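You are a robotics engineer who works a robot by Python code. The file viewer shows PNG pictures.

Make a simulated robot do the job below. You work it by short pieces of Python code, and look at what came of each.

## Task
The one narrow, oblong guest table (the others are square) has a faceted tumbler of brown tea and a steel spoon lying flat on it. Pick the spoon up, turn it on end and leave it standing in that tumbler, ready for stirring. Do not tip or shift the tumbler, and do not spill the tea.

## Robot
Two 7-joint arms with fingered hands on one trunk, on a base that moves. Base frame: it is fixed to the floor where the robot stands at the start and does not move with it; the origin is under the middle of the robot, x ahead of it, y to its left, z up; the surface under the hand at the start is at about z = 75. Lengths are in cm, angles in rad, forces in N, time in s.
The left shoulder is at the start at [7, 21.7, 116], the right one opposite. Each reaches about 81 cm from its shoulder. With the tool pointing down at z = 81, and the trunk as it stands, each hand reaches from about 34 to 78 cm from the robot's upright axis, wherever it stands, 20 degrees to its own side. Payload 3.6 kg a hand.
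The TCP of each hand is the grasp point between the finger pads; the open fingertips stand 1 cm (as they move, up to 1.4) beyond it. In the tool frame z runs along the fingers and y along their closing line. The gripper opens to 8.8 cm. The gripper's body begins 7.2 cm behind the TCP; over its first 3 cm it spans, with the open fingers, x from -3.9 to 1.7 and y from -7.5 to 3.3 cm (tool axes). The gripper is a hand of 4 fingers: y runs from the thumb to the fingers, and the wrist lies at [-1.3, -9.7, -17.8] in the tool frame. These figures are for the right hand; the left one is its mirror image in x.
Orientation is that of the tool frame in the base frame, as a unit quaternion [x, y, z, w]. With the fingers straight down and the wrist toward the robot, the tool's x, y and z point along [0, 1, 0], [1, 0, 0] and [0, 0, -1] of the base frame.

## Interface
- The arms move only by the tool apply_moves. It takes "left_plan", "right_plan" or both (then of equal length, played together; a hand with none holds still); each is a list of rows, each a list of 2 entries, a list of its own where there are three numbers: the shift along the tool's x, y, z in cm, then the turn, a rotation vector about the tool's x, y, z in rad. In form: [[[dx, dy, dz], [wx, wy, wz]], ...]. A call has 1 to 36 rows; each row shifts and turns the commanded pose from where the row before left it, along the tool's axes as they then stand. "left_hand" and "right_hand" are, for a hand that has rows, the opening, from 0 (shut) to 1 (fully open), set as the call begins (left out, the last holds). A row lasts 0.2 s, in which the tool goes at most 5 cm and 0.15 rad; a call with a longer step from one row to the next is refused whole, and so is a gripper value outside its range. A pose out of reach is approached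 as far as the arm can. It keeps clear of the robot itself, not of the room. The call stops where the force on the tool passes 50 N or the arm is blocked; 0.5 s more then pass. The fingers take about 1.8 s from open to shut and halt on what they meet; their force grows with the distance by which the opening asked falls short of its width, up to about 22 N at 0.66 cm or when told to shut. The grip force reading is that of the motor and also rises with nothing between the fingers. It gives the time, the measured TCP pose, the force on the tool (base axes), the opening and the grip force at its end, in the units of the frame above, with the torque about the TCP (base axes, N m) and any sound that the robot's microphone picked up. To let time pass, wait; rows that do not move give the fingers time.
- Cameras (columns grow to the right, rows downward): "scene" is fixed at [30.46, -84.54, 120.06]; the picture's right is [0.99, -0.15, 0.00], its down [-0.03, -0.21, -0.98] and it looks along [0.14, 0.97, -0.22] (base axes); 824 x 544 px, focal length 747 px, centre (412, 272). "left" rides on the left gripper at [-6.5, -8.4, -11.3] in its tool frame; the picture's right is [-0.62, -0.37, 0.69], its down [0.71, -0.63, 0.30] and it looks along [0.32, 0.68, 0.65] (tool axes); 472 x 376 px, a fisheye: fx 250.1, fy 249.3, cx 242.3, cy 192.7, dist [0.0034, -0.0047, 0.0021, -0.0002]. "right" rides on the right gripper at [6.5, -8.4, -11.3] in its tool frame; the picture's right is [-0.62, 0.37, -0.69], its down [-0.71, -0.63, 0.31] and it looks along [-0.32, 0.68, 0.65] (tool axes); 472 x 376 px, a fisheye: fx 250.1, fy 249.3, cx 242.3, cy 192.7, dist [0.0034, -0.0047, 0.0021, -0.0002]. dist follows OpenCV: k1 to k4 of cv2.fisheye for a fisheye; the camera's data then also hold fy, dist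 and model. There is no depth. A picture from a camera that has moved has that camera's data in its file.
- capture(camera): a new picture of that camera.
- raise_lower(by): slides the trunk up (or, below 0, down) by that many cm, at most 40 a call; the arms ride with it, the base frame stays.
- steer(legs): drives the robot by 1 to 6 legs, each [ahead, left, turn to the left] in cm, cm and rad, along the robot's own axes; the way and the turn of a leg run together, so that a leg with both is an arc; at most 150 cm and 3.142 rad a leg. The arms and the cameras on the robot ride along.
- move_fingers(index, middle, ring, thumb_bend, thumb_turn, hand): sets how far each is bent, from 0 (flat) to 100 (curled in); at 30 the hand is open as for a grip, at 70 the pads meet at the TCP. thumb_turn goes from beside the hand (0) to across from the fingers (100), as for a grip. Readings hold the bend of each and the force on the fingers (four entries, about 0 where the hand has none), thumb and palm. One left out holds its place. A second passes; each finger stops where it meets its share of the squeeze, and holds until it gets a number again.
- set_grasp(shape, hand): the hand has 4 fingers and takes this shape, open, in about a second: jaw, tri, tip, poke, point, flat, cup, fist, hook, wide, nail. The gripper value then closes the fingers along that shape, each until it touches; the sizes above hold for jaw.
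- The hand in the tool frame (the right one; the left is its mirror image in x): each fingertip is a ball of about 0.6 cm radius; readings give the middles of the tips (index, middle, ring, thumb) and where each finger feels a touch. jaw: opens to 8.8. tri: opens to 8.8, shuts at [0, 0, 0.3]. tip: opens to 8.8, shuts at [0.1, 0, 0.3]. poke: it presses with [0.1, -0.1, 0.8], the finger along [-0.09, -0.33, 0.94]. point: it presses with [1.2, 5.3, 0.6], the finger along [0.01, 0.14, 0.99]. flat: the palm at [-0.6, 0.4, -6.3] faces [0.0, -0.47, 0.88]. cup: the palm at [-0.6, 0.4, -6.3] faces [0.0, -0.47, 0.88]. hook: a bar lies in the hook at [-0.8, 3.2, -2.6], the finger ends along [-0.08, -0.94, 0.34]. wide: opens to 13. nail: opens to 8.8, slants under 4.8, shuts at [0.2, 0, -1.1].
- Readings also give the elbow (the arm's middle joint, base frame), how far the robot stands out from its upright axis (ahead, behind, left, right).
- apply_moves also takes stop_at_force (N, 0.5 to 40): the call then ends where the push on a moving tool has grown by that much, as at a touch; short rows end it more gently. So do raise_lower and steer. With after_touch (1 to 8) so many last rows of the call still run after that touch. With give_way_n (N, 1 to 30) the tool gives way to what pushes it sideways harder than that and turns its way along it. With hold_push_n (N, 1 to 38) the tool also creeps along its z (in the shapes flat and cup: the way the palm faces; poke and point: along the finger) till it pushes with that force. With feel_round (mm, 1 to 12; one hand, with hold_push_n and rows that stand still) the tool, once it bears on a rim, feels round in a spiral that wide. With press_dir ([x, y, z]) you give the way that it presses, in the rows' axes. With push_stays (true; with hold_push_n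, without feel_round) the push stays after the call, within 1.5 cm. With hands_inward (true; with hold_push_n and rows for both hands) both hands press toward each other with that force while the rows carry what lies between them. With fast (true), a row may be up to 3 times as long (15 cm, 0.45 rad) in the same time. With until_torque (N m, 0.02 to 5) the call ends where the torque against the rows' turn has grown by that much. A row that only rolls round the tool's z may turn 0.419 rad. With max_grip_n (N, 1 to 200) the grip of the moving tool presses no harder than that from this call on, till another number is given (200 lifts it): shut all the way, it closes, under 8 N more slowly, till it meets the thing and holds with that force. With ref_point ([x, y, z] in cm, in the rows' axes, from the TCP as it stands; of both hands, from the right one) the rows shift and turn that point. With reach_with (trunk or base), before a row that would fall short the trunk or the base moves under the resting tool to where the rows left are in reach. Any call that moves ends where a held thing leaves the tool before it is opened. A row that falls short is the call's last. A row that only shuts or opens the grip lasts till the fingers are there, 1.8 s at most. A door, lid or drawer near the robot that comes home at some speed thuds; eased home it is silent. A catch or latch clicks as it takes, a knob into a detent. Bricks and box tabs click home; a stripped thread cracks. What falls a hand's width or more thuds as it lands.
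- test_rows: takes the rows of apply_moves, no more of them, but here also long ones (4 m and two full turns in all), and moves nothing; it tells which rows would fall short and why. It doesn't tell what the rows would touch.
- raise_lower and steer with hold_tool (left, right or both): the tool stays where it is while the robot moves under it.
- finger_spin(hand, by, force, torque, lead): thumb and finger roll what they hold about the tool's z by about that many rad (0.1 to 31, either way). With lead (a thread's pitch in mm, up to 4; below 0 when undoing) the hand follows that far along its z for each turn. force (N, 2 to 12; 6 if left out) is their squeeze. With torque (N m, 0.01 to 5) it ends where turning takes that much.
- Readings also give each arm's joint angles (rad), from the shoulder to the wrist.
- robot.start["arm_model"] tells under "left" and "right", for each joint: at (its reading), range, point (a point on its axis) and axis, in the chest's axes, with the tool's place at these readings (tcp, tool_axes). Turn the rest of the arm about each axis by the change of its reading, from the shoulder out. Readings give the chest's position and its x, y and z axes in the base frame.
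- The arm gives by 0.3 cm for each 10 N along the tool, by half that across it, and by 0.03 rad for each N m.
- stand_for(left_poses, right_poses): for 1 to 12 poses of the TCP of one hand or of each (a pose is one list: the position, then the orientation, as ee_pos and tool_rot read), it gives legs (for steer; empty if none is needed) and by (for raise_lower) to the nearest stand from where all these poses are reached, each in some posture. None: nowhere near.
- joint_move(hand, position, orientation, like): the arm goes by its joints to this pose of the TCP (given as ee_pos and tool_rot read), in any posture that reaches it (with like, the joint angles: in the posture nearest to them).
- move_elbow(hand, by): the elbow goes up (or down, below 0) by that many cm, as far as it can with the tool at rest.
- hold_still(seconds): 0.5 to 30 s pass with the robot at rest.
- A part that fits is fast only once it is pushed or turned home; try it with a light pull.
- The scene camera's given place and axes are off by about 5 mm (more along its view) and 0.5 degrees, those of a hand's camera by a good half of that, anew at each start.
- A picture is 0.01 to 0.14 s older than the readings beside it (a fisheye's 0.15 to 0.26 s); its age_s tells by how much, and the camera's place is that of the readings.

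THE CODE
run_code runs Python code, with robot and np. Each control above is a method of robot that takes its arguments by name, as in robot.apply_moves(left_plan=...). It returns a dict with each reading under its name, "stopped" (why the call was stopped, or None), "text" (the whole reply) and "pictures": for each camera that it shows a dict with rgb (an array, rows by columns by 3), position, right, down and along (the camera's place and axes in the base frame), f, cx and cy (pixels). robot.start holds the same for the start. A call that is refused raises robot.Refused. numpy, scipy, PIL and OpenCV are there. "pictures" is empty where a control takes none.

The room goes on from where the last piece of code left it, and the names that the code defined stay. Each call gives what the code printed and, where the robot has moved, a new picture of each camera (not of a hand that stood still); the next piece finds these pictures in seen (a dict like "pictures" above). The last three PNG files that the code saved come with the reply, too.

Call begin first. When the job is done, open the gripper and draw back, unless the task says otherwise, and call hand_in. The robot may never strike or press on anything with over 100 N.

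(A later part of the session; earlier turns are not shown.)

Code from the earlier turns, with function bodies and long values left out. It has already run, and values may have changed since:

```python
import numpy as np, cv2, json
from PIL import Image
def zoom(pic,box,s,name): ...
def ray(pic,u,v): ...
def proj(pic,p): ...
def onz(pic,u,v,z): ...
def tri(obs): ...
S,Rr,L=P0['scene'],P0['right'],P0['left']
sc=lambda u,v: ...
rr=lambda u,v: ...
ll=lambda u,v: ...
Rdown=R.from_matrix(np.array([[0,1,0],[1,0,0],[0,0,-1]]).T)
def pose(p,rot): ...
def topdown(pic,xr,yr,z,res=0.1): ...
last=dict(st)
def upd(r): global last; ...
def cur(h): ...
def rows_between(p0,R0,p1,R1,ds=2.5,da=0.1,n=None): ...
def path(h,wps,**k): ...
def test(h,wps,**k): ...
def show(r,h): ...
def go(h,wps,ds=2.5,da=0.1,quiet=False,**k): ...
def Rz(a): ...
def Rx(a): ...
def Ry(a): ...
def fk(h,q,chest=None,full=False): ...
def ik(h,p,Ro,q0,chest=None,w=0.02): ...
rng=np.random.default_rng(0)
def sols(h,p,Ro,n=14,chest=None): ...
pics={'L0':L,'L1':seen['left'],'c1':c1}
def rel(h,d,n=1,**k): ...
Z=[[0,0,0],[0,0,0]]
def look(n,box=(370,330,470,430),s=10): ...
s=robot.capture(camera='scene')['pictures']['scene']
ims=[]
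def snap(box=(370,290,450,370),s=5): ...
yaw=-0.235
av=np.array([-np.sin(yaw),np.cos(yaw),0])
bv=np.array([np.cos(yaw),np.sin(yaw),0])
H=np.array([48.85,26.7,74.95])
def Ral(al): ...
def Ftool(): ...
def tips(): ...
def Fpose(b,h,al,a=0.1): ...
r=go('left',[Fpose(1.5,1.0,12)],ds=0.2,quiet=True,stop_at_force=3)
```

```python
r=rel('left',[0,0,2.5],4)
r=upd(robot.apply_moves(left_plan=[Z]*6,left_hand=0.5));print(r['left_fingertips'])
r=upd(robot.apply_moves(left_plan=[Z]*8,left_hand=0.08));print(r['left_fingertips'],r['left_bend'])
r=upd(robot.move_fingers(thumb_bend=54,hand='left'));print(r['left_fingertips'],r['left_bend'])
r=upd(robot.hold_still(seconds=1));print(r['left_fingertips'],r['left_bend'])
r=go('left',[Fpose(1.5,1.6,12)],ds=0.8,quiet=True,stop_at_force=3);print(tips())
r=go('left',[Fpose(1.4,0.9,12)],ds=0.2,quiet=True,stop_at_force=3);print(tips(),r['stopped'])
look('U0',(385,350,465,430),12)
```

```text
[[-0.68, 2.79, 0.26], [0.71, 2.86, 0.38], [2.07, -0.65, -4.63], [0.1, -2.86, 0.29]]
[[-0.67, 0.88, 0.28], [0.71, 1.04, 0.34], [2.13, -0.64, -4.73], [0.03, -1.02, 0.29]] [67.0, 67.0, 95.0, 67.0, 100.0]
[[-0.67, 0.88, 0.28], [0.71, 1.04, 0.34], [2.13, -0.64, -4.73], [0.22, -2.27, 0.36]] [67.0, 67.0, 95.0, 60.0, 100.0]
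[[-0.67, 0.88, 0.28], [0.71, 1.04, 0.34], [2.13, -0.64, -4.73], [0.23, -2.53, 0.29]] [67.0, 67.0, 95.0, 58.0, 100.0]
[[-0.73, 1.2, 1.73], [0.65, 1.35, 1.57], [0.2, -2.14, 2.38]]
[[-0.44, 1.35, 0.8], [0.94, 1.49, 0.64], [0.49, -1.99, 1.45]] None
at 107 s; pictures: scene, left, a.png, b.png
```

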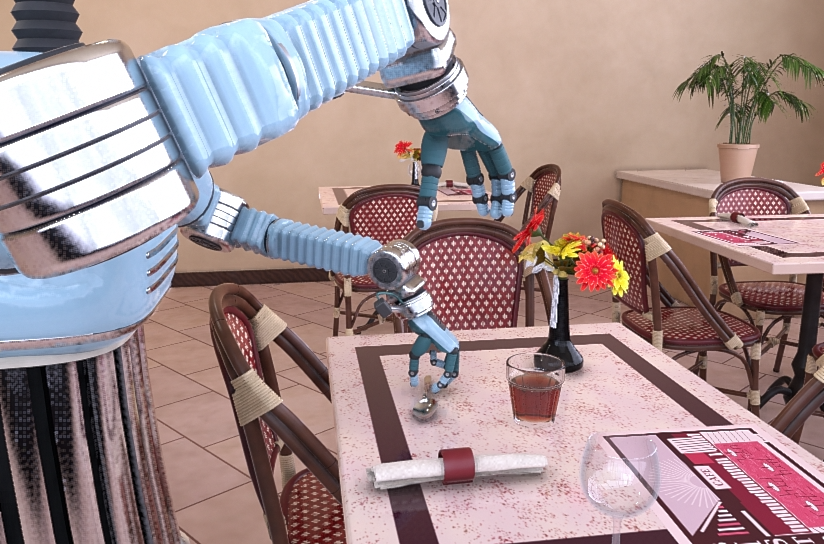

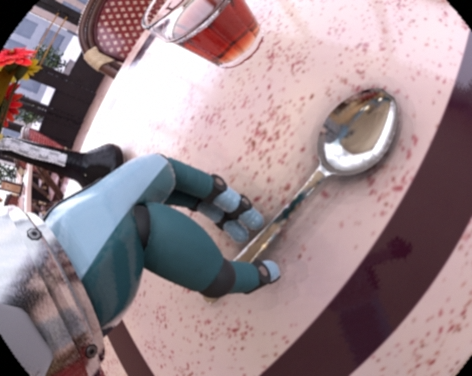

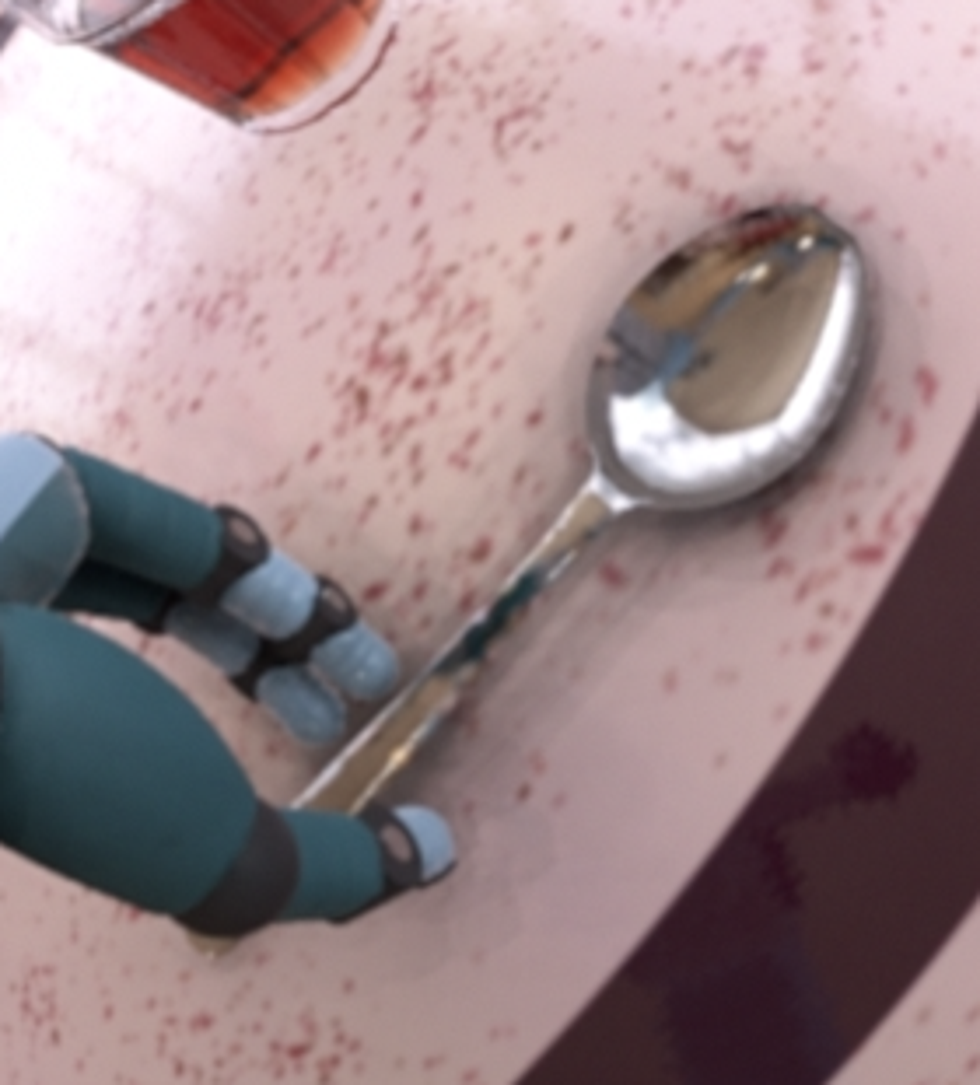

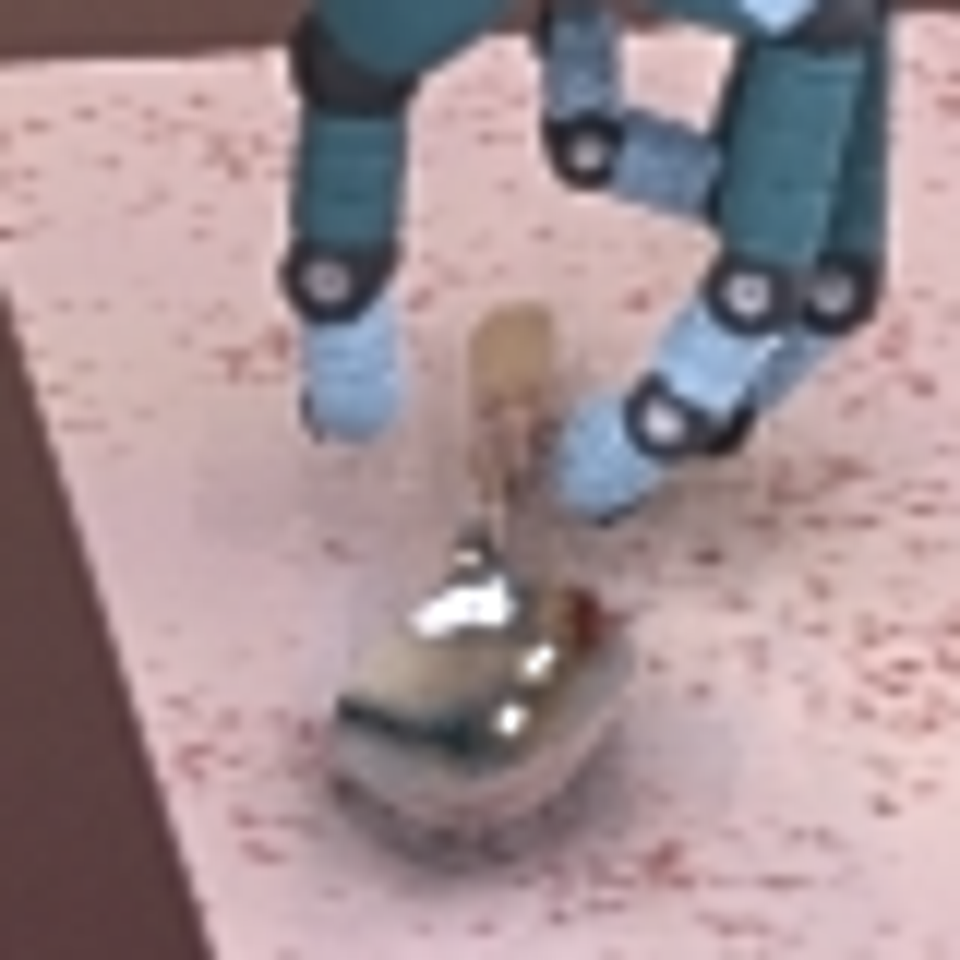

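```python
r=rel('left',-0.3*bv-0.25*av,3,stop_at_force=3);print(tips(),r['stopped'])
r=rel('left',[0,0,-0.5],6,stop_at_force=2);print(tips(),r['stopped'],r['left_finger forces'])
ims=[snap((400,360,460,425),7)]
def rep(r): print(tips(),r['left_bend'],'ff',r['left_finger forces'],'F',r['left_force'],'touch',r.get('left_touch'),'w',r['left_gripper_width'])
for b in (62,66):
    r=upd(robot.move_fingers(thumb_bend=b,hand='left'));rep(r);ims.append(snap((400,360,460,425),7))
Image.fromarray(np.hstack(ims)).save('c.png')
look('U1',(385,350,465,430),12)
```

```text
[[-0.69, 1.09, 0.84], [0.68, 1.23, 0.68], [0.23, -2.25, 1.49]] None
[[-0.9, 1.09, 0.78], [0.48, 1.23, 0.62], [0.03, -2.25, 1.43]] stopped in row 5 (left hand): the force on the tool changed by as much as was asked; the commanded pose now lies on the row's line, as far along as the tool got [0.6, 0.0, 0.0, 0.0, 0.0, 0.0]
[[-0.72, 0.93, 0.78], [0.65, 1.07, 0.62], [-0.02, -1.49, 1.28]] [67.0, 67.0, 95.0, 63.0, 100.0] ff [0.4, 0.0, 0.1, 0.1, 0.0, 0.0] F [0.1, -0.1, 0.6] touch [[-0.42, 1.01, 1.03], None, None, None] w 1.08
[[-0.73, 0.93, 0.78], [0.64, 1.07, 0.62], [-0.11, -0.97, 1.19]] [67.0, 67.0, 95.0, 67.0, 100.0] ff [0.4, 0.2, 0.0, 0.1, 0.2, 0.0] F [-0.1, -0.3, 0.5] touch [[-0.54, 1.02, 0.92], None, None, [0.04, -0.47, 0.41]] w 0.65
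at 112 s; pictures: scene, left, c.png, a.png, b.png
```

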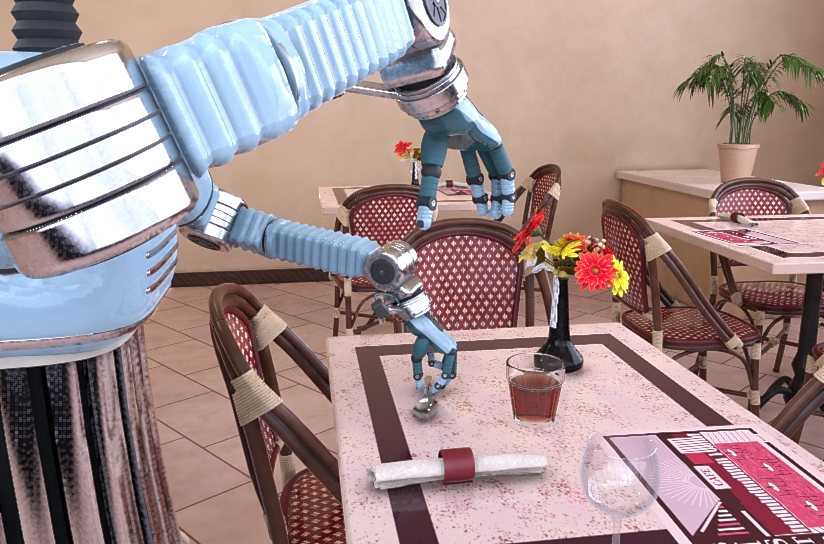

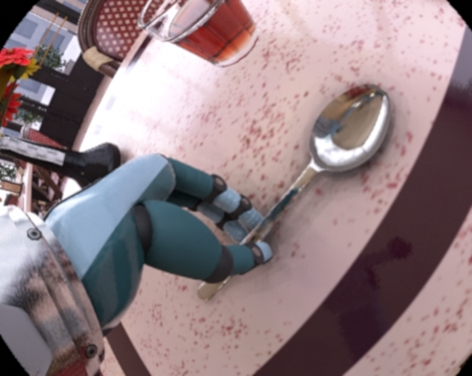

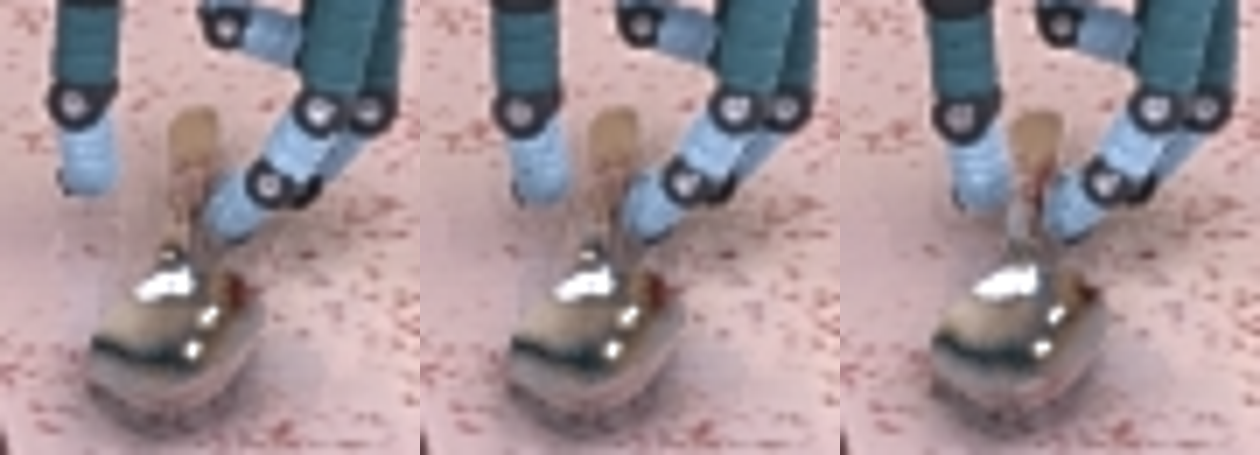

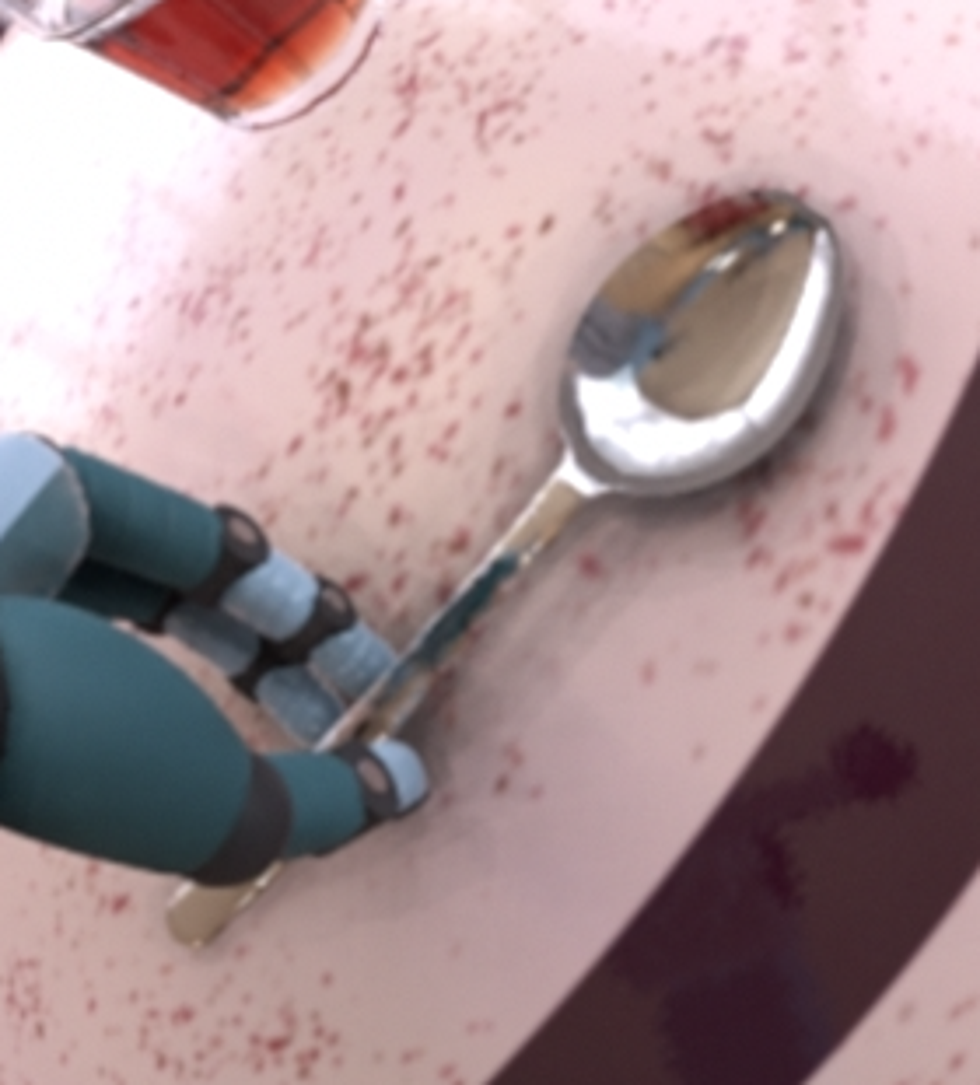

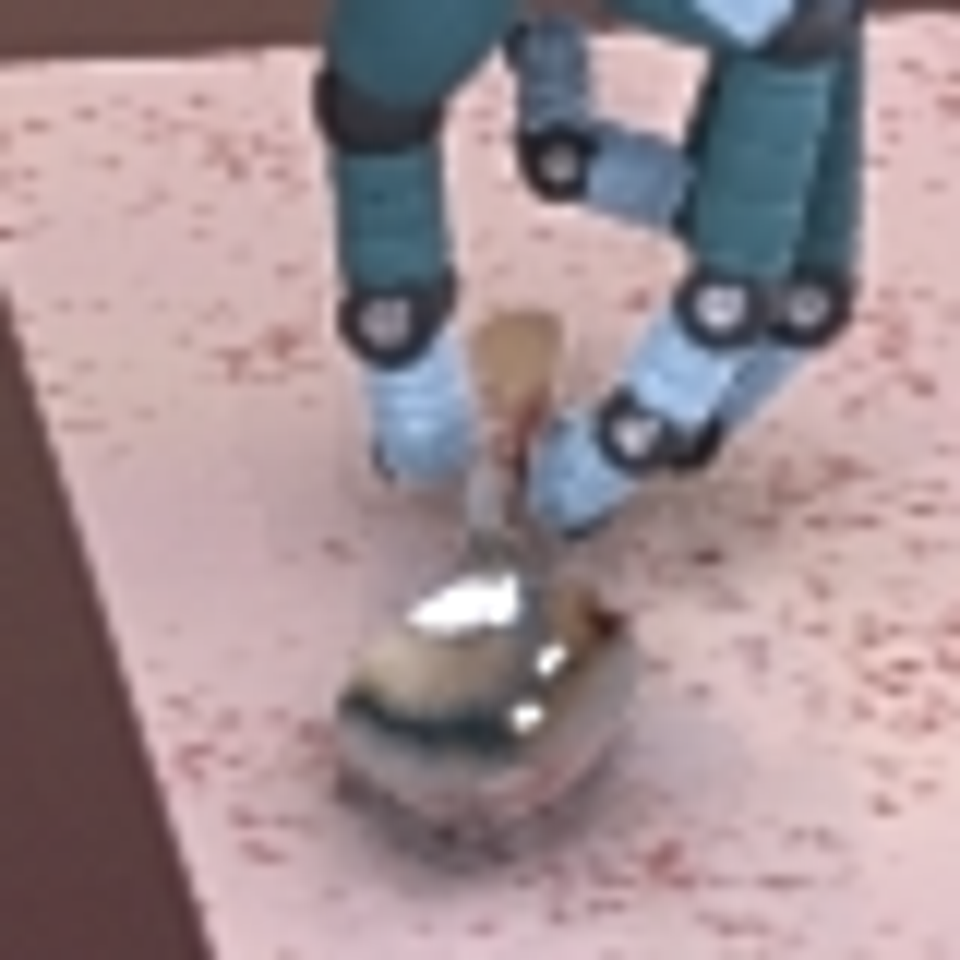

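```python
ims=[]
for b in (68,70):
    r=upd(robot.move_fingers(thumb_bend=b,hand='left'));rep(r);print(r['left_fingertips']);ims.append(snap((400,360,460,425),9))
Image.fromarray(np.hstack(ims)).save('c.png')
look('U2',(385,350,465,430),12)
```

```text
[[-0.73, 0.92, 0.8], [0.64, 1.06, 0.64], [-0.11, -0.83, 1.24]] [67.0, 66.0, 95.0, 68.0, 100.0] ff [0.7, 1.3, 0.0, 0.0, 1.8, 0.0] F [-0.1, 1.2, 0.7] touch [[-0.46, 0.75, 0.47], [0.79, 0.65, 0.39], None, [0.06, -0.43, 0.38]] w 0.42
[[-0.67, 0.88, 0.28], [0.71, 1.04, 0.34], [2.13, -0.64, -4.73], [-0.06, -0.93, 0.18]]
[[-0.83, 1.08, 0.71], [0.65, 1.21, 0.69], [0.01, -0.65, 1.11]] [66.0, 66.0, 95.0, 71.0, 100.0] ff [0.2, 2.9, 0.1, 0.1, 2.7, 0.1] F [-0.6, 0.4, 2.5] touch [None, [0.92, 0.68, 0.47], None, [0.09, -0.26, 0.41]] w 0.5
[[-0.77, 1.0, 0.37], [0.71, 1.12, 0.29], [2.13, -0.64, -4.73], [0.06, -0.78, 0.3]]
at 114 s; pictures: scene, c.png, a.png, b.png
```

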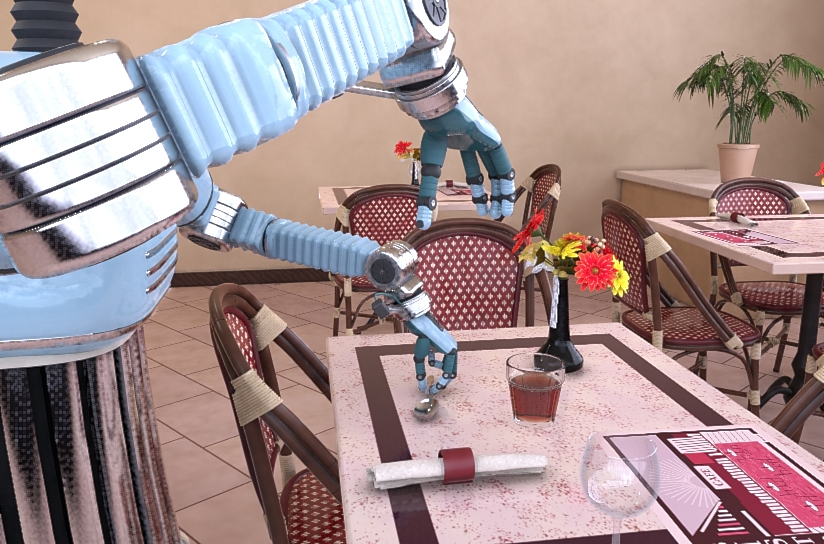

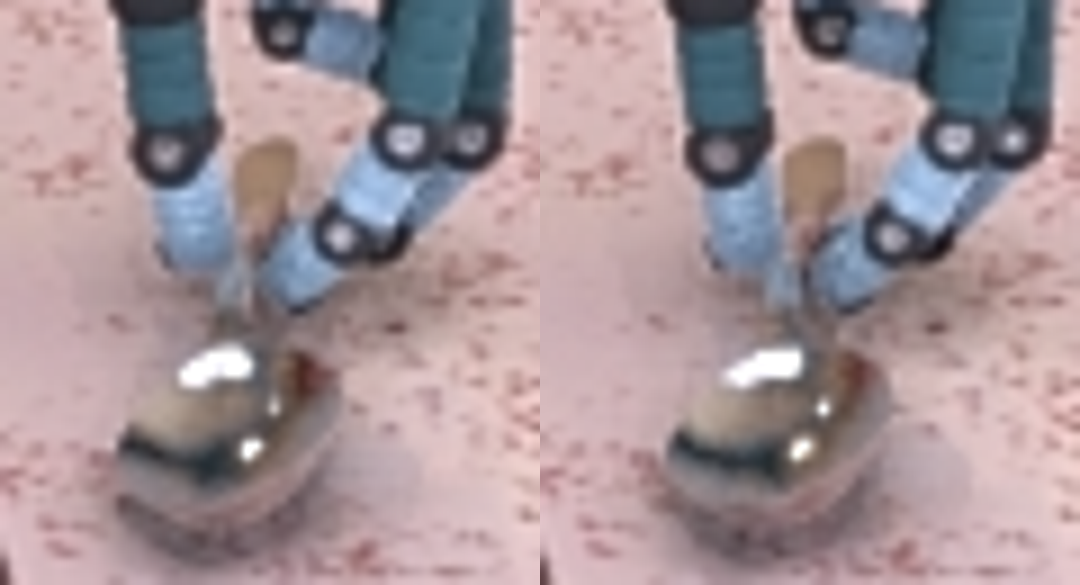

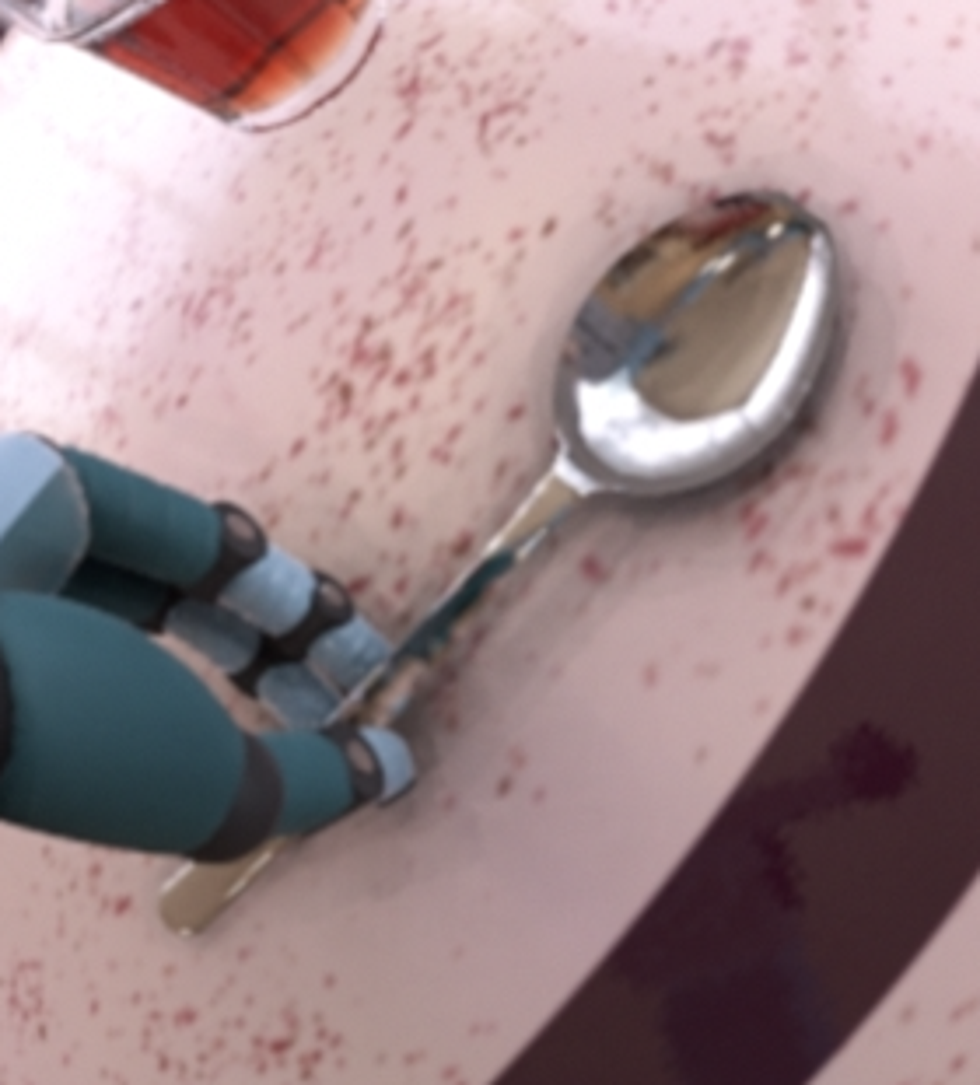

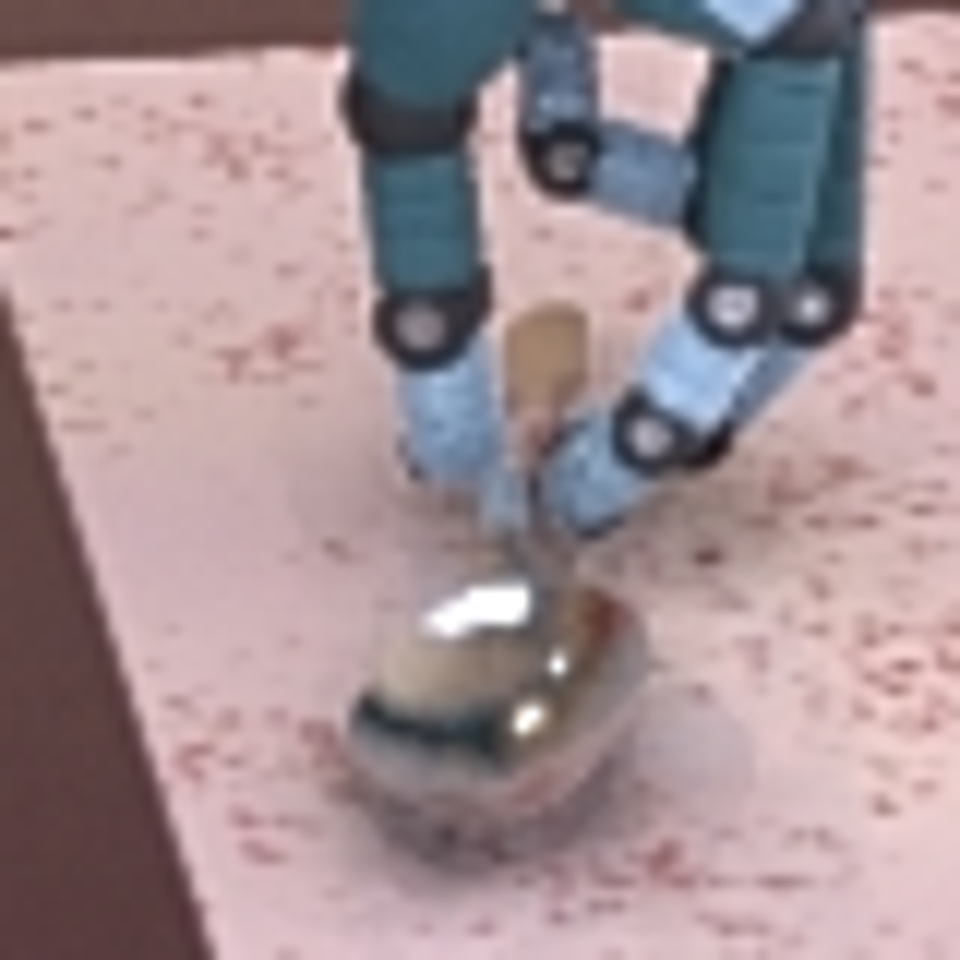

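```python
r=upd(robot.apply_moves(left_plan=[Z]*4,left_hand=0,max_grip_n=8));rep(r);print(r['left_fingertips'],r['left_grip_force'])
ims=[snap((400,355,460,425),7)]
for i in range(2):
    r=rel('left',[0,0,0.4],3);rep(r);print(r['left_fingertips'],r['left_grip_force'],r['stopped']);ims.append(snap((400,355,460,425),7))
Image.fromarray(np.hstack(ims)).save('c.png')
look('U3',(385,350,465,430),12)
```

```text
[[-0.71, 0.79, 0.73], [0.61, 0.97, 0.65], [-0.1, -0.21, 1.13]] [70.0, 68.0, 99.0, 71.0, 100.0] ff [2.2, 3.8, 0.0, 0.1, 5.8, 0.0] F [0.1, 0.1, 0.0] touch [[-0.62, 0.33, 0.08], [0.78, 0.44, 0.19], None, [-0.02, 0.06, 0.15]] w 0.33
[[-0.64, 0.7, 0.31], [0.68, 0.88, 0.29], [2.05, -0.59, -5.1], [-0.05, -0.36, 0.1]] 7.5
[[-0.91, 0.63, 1.19], [0.64, 0.74, 1.05], [-0.24, -0.23, 1.51]] [70.0, 69.0, 100.0, 71.0, 100.0] ff [3.0, 2.7, 0.0, 0.1, 5.7, 0.0] F [0.5, 0.0, -0.9] touch [[-0.66, 0.31, 0.13], [0.78, 0.38, 0.22], None, [-0.03, -0.01, 0.26]] w 0.39
[[-0.7, 0.56, 0.26], [0.85, 0.68, 0.31], [2.25, -0.43, -5.41], [-0.05, -0.36, 0.1]] 7.9 None
[[-0.73, 0.73, 1.53], [0.81, 0.83, 1.39], [0.09, -0.23, 1.7]] [70.0, 69.0, 100.0, 70.0, 100.0] ff [2.8, 2.5, 0.1, 0.0, 5.2, 0.0] F [1.0, 0.1, 0.2] touch [[-0.66, 0.27, 0.1], [0.8, 0.49, 0.2], None, [0.16, 0.02, 0.22]] w 0.26
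[[-0.7, 0.56, 0.26], [0.85, 0.68, 0.31], [2.09, -0.31, -5.54], [0.12, -0.41, 0.26]] 7.9 None
at 117 s; pictures: scene, left, c.png, a.png, b.png
```

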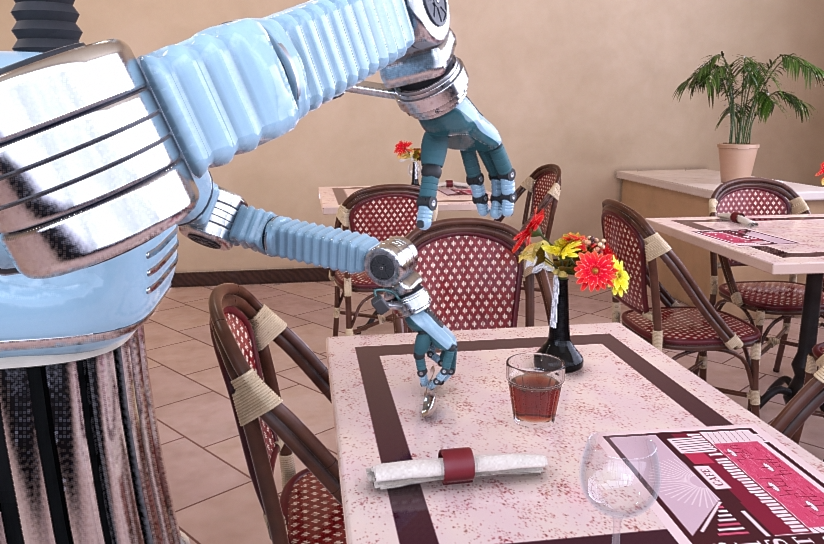

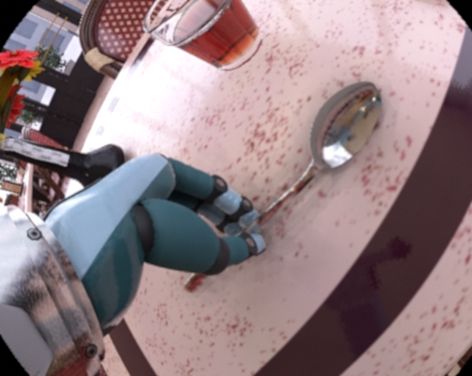

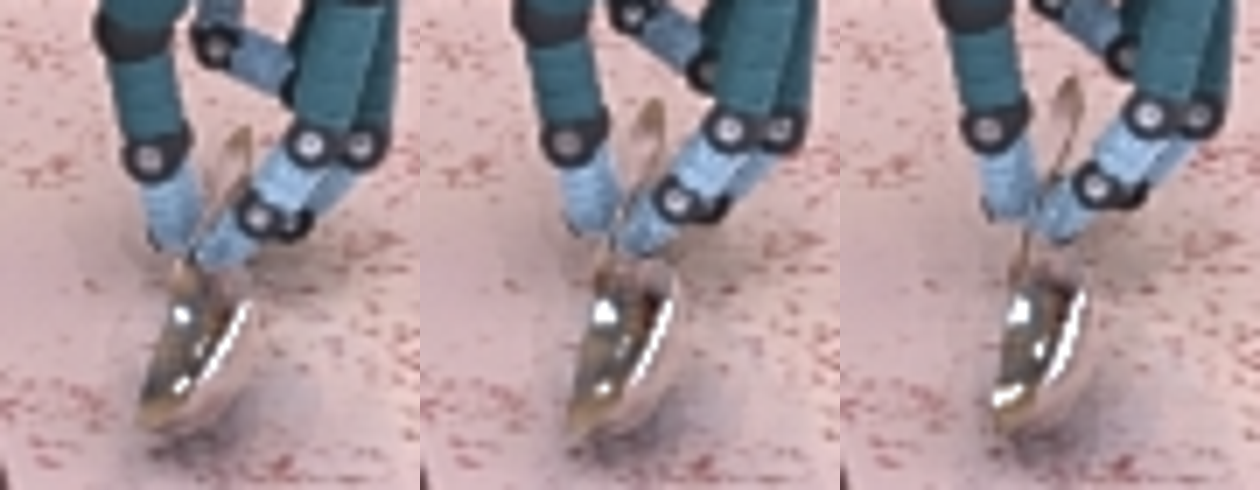

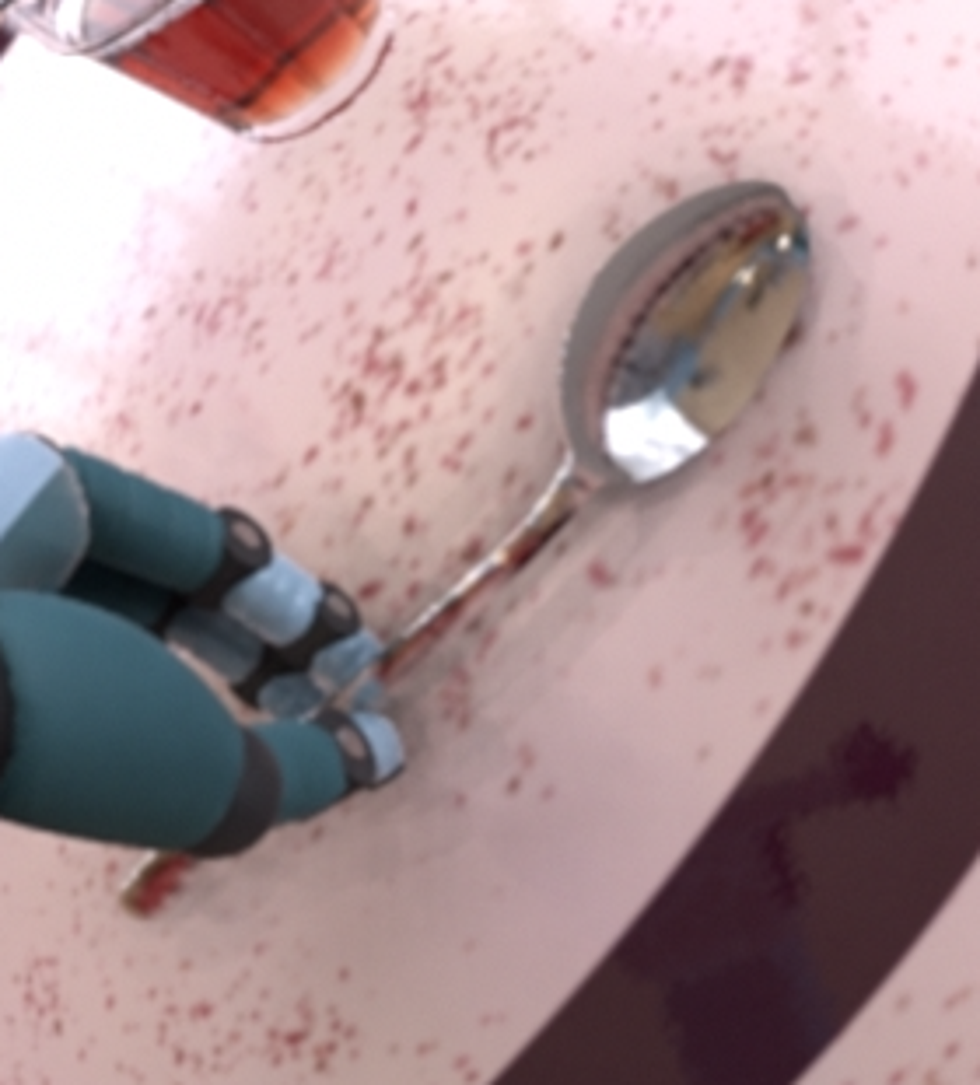

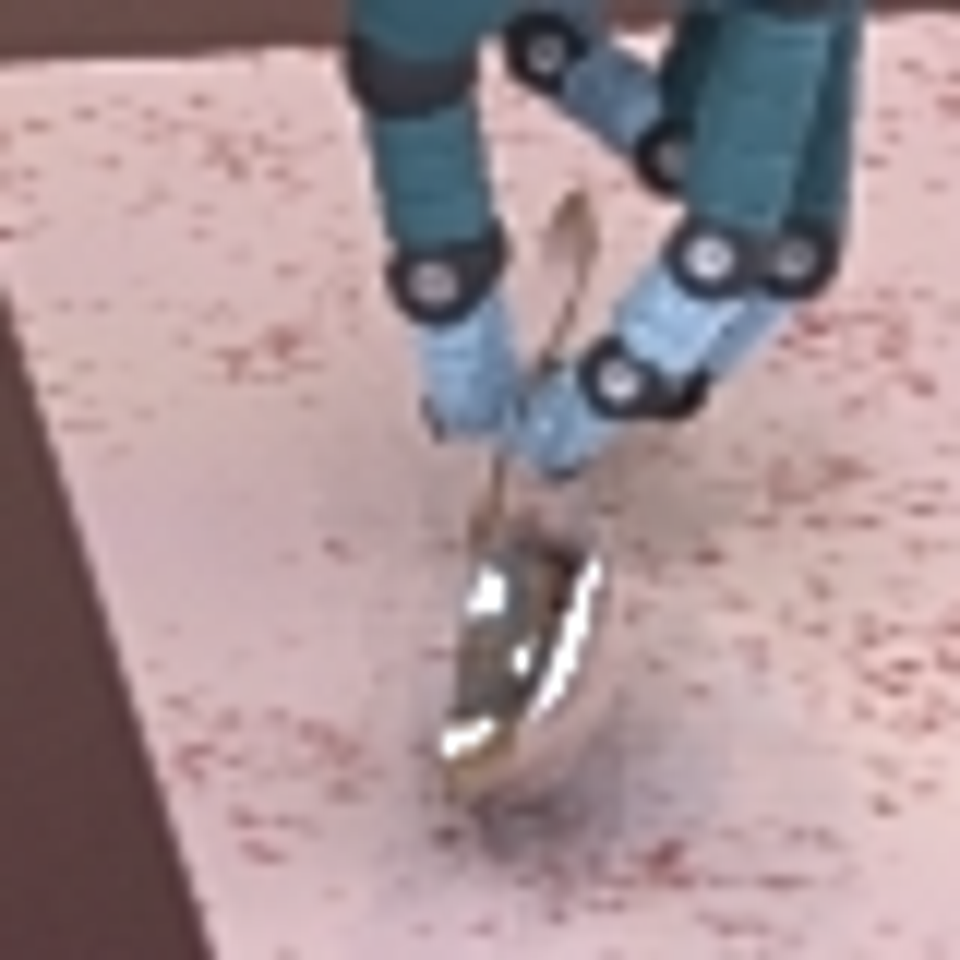

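```python
r=upd(robot.apply_moves(left_plan=[Z]*4,left_hand=0,max_grip_n=14));rep(r);print(r['left_fingertips'],r['left_grip_force'])
ims=[snap((400,345,460,425),7)]
for i in range(2):
    r=rel('left',[0,0,1.0],5);rep(r);print(r['left_fingertips'],r['left_grip_force'],r['stopped']);ims.append(snap((400,345,460,425),7))
Image.fromarray(np.hstack(ims)).save('c.png')
look('U4',(385,340,465,420),12)
```

```text
[[-0.72, 0.74, 1.47], [0.71, 0.83, 1.5], [0.13, -0.06, 1.8]] [70.0, 70.0, 100.0, 71.0, 100.0] ff [5.1, 5.3, 0.1, 0.0, 10.8, 0.0] F [0.9, 0.0, -1.1] touch [[-0.67, 0.35, 0.1], [0.72, 0.41, 0.08], None, [0.03, 0.07, 0.17]] w 0.22
[[-0.69, 0.59, 0.33], [0.73, 0.66, 0.21], [2.09, -0.31, -5.54], [0.14, -0.27, 0.13]] 14.0
[[-0.78, 0.64, 2.54], [0.64, 0.73, 2.57], [0.06, -0.16, 2.87]] [70.0, 70.0, 100.0, 71.0, 100.0] ff [5.4, 5.2, 0.0, 0.0, 10.7, 0.0] F [-0.5, 0.3, 0.0] touch [[-0.76, 0.25, 0.06], [0.72, 0.44, 0.16], None, [0.08, 0.1, 0.11]] w 0.21
[[-0.69, 0.59, 0.33], [0.73, 0.66, 0.21], [2.09, -0.31, -5.54], [0.14, -0.27, 0.13]] 14.3 None
[[-0.98, 0.59, 3.87], [0.59, 0.65, 3.7], [-0.03, -0.45, 3.92]] [70.0, 70.0, 100.0, 71.0, 100.0] ff [5.9, 5.1, 0.0, 0.1, 11.0, 0.1] F [0.1, -0.2, 0.2] touch [[-0.7, 0.24, 0.04], [0.74, 0.4, 0.14], None, [0.01, 0.02, 0.16]] w 0.21
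[[-0.85, 0.58, 0.12], [0.73, 0.66, 0.21], [2.09, -0.31, -5.54], [0.1, -0.46, 0.25]] 14.5 None
at 121 s; pictures: scene, left, c.png, a.png, b.png
```

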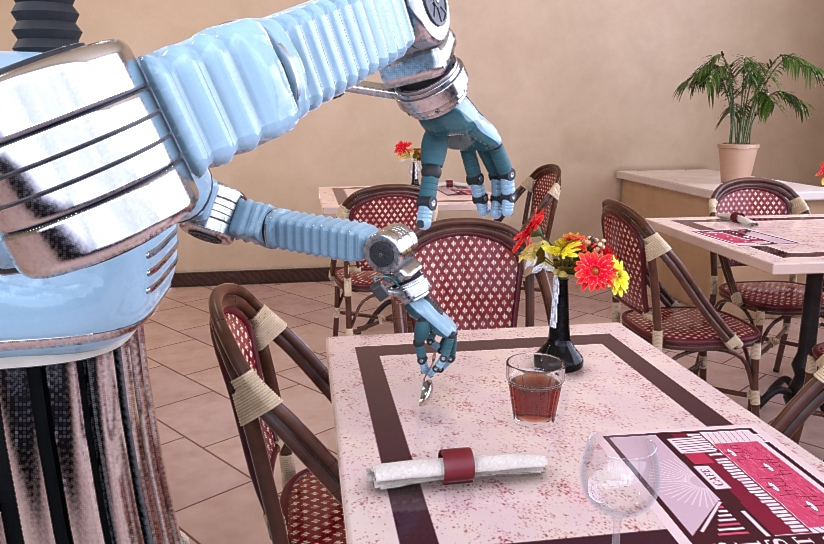

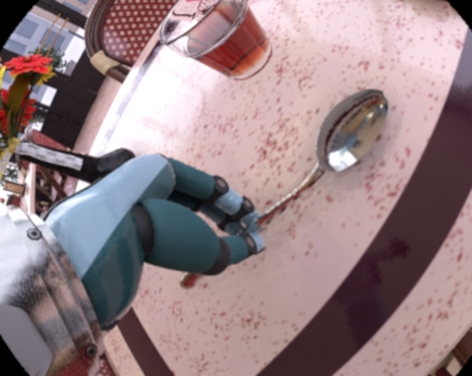

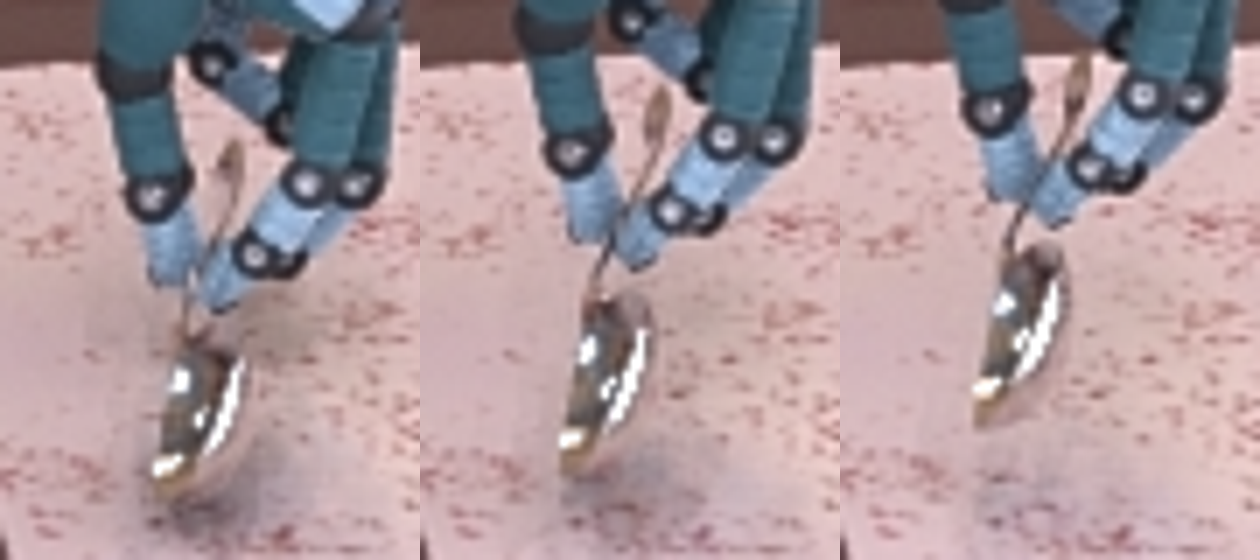

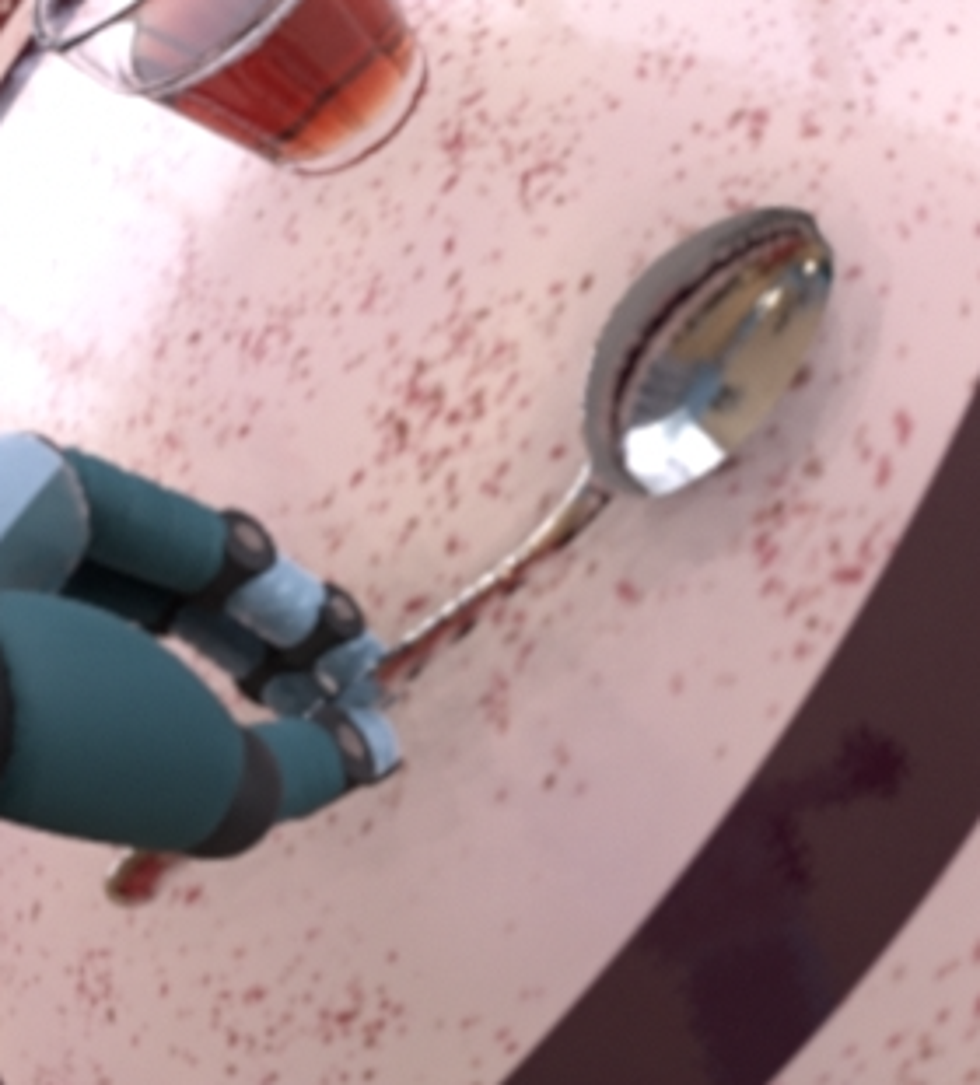

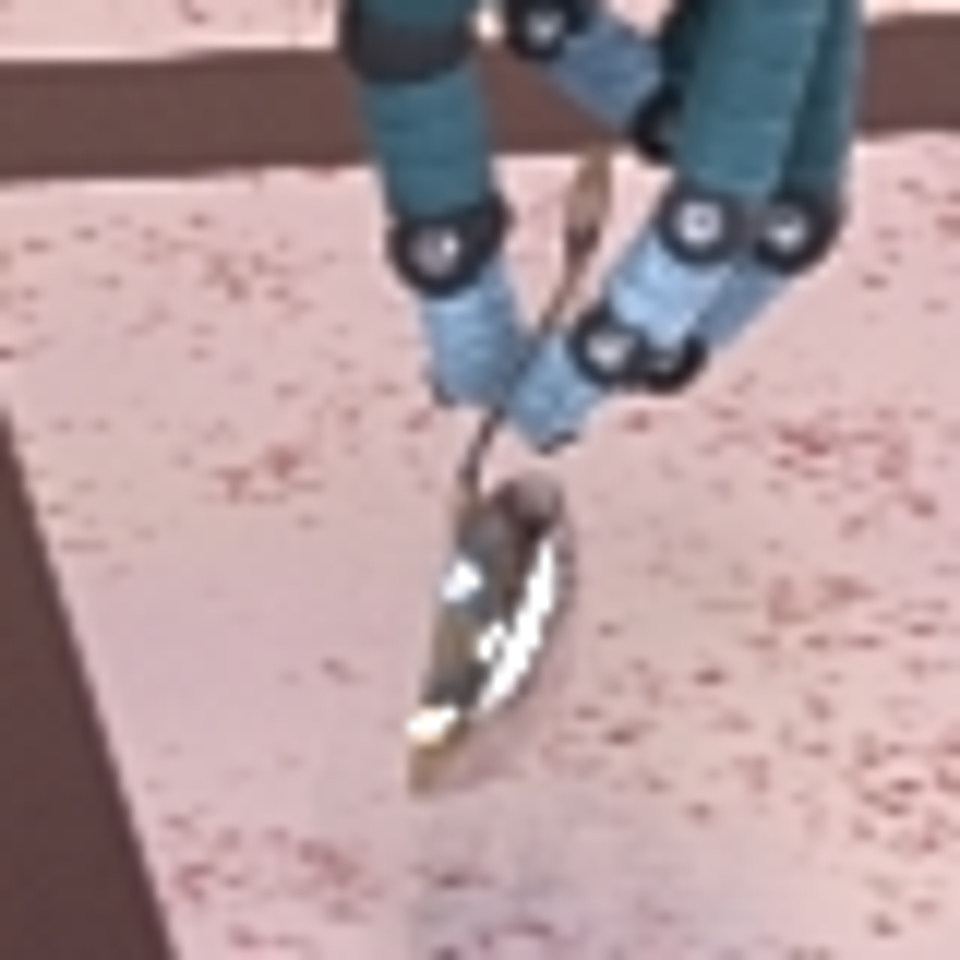

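```python
r=upd(robot.hold_still(seconds=4));rep(r)
a=pics['U4']['rgb'];b=robot.capture(camera='left')['pictures']['left']['rgb']
Image.fromarray(cv2.resize(np.hstack([a[60:310,170:410],b[60:310,170:410]]),None,fx=2.5,fy=2.5,interpolation=cv2.INTER_CUBIC)).save('b.png')
from scipy.ndimage import map_coordinates,gaussian_filter
from scipy.optimize import minimize
th=np.linspace(0,2*np.pi,120,endpoint=False)
def circ(c,rad): return np.c_[c[0]+rad*np.cos(th),c[1]+rad*np.sin(th),np.full_like(th,c[2])]
views=[pics['L0'],pics['L1'],pics['L2'],pics['T0'],pics['U4'],Rr,S]
def ridge(p):
    g=p['rgb'].astype(float).mean(2);return gaussian_filter(g,0.8)-gaussian_filter(g,2.5)
rid=[ridge(p) for p in views]
def cost(x,idx):
    s=0
    for i in idx:
        uv=proj(views[i],circ(x[:3],x[3]));s+=map_coordinates(rid[i],[uv[:,1],uv[:,0]],order=1).mean()
    return s
best=min((minimize(cost,np.array([62.6,13.4,84.0,4.0])+rng.normal(0,.25,4),args=(range(5),),method='Nelder-Mead',options=dict(xatol=.01,fatol=.01)) for _ in range(25)),key=lambda s:s.fun)
print(best.x,best.fun);G=best.x
def overlay(p,curves,ctr,half=55,s=4):
    c=proj(p,ctr);x0,y0=int(c[0]-half),int(c[1]-half)
    im=np.array(Image.fromarray(p['rgb']).crop((x0,y0,x0+2*half,y0+2*half)).resize((2*half*s,2*half*s),Image.BICUBIC))
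    for cv in curves:
        for u,v in proj(p,np.atleast_2d(cv)): cv2.circle(im,(int((u-x0+.5)*s),int((v-y0+.5)*s)),1,(0,255,0),-1)
    return im
cs=[circ(G[:3],G[3])[::3],circ([G[0],G[1],75],2.8)[::3]]
ims=[overlay(views[i],cs,[G[0],G[1],80]) for i in (0,1,2,4,5,6)]
Image.fromarray(np.vstack([np.hstack(ims[:3]),np.hstack(ims[3:])])).save('a.png')
```

```text
[[-0.96, 0.58, 3.85], [0.61, 0.64, 3.67], [-0.11, -0.28, 3.95]] [70.0, 70.0, 100.0, 71.0, 100.0] ff [5.9, 5.1, 0.1, 0.1, 11.1, 0.0] F [-0.2, 0.3, -0.2] touch [[-0.72, 0.15, 0.07], [0.67, 0.29, 0.11], None, [0.01, -0.08, 0.23]] w 0.21
[63.08990523 13.50413423 83.91976029  4.11834337] -55.76849546170411
at 125 s; pictures: scene, b.png, a.png
```

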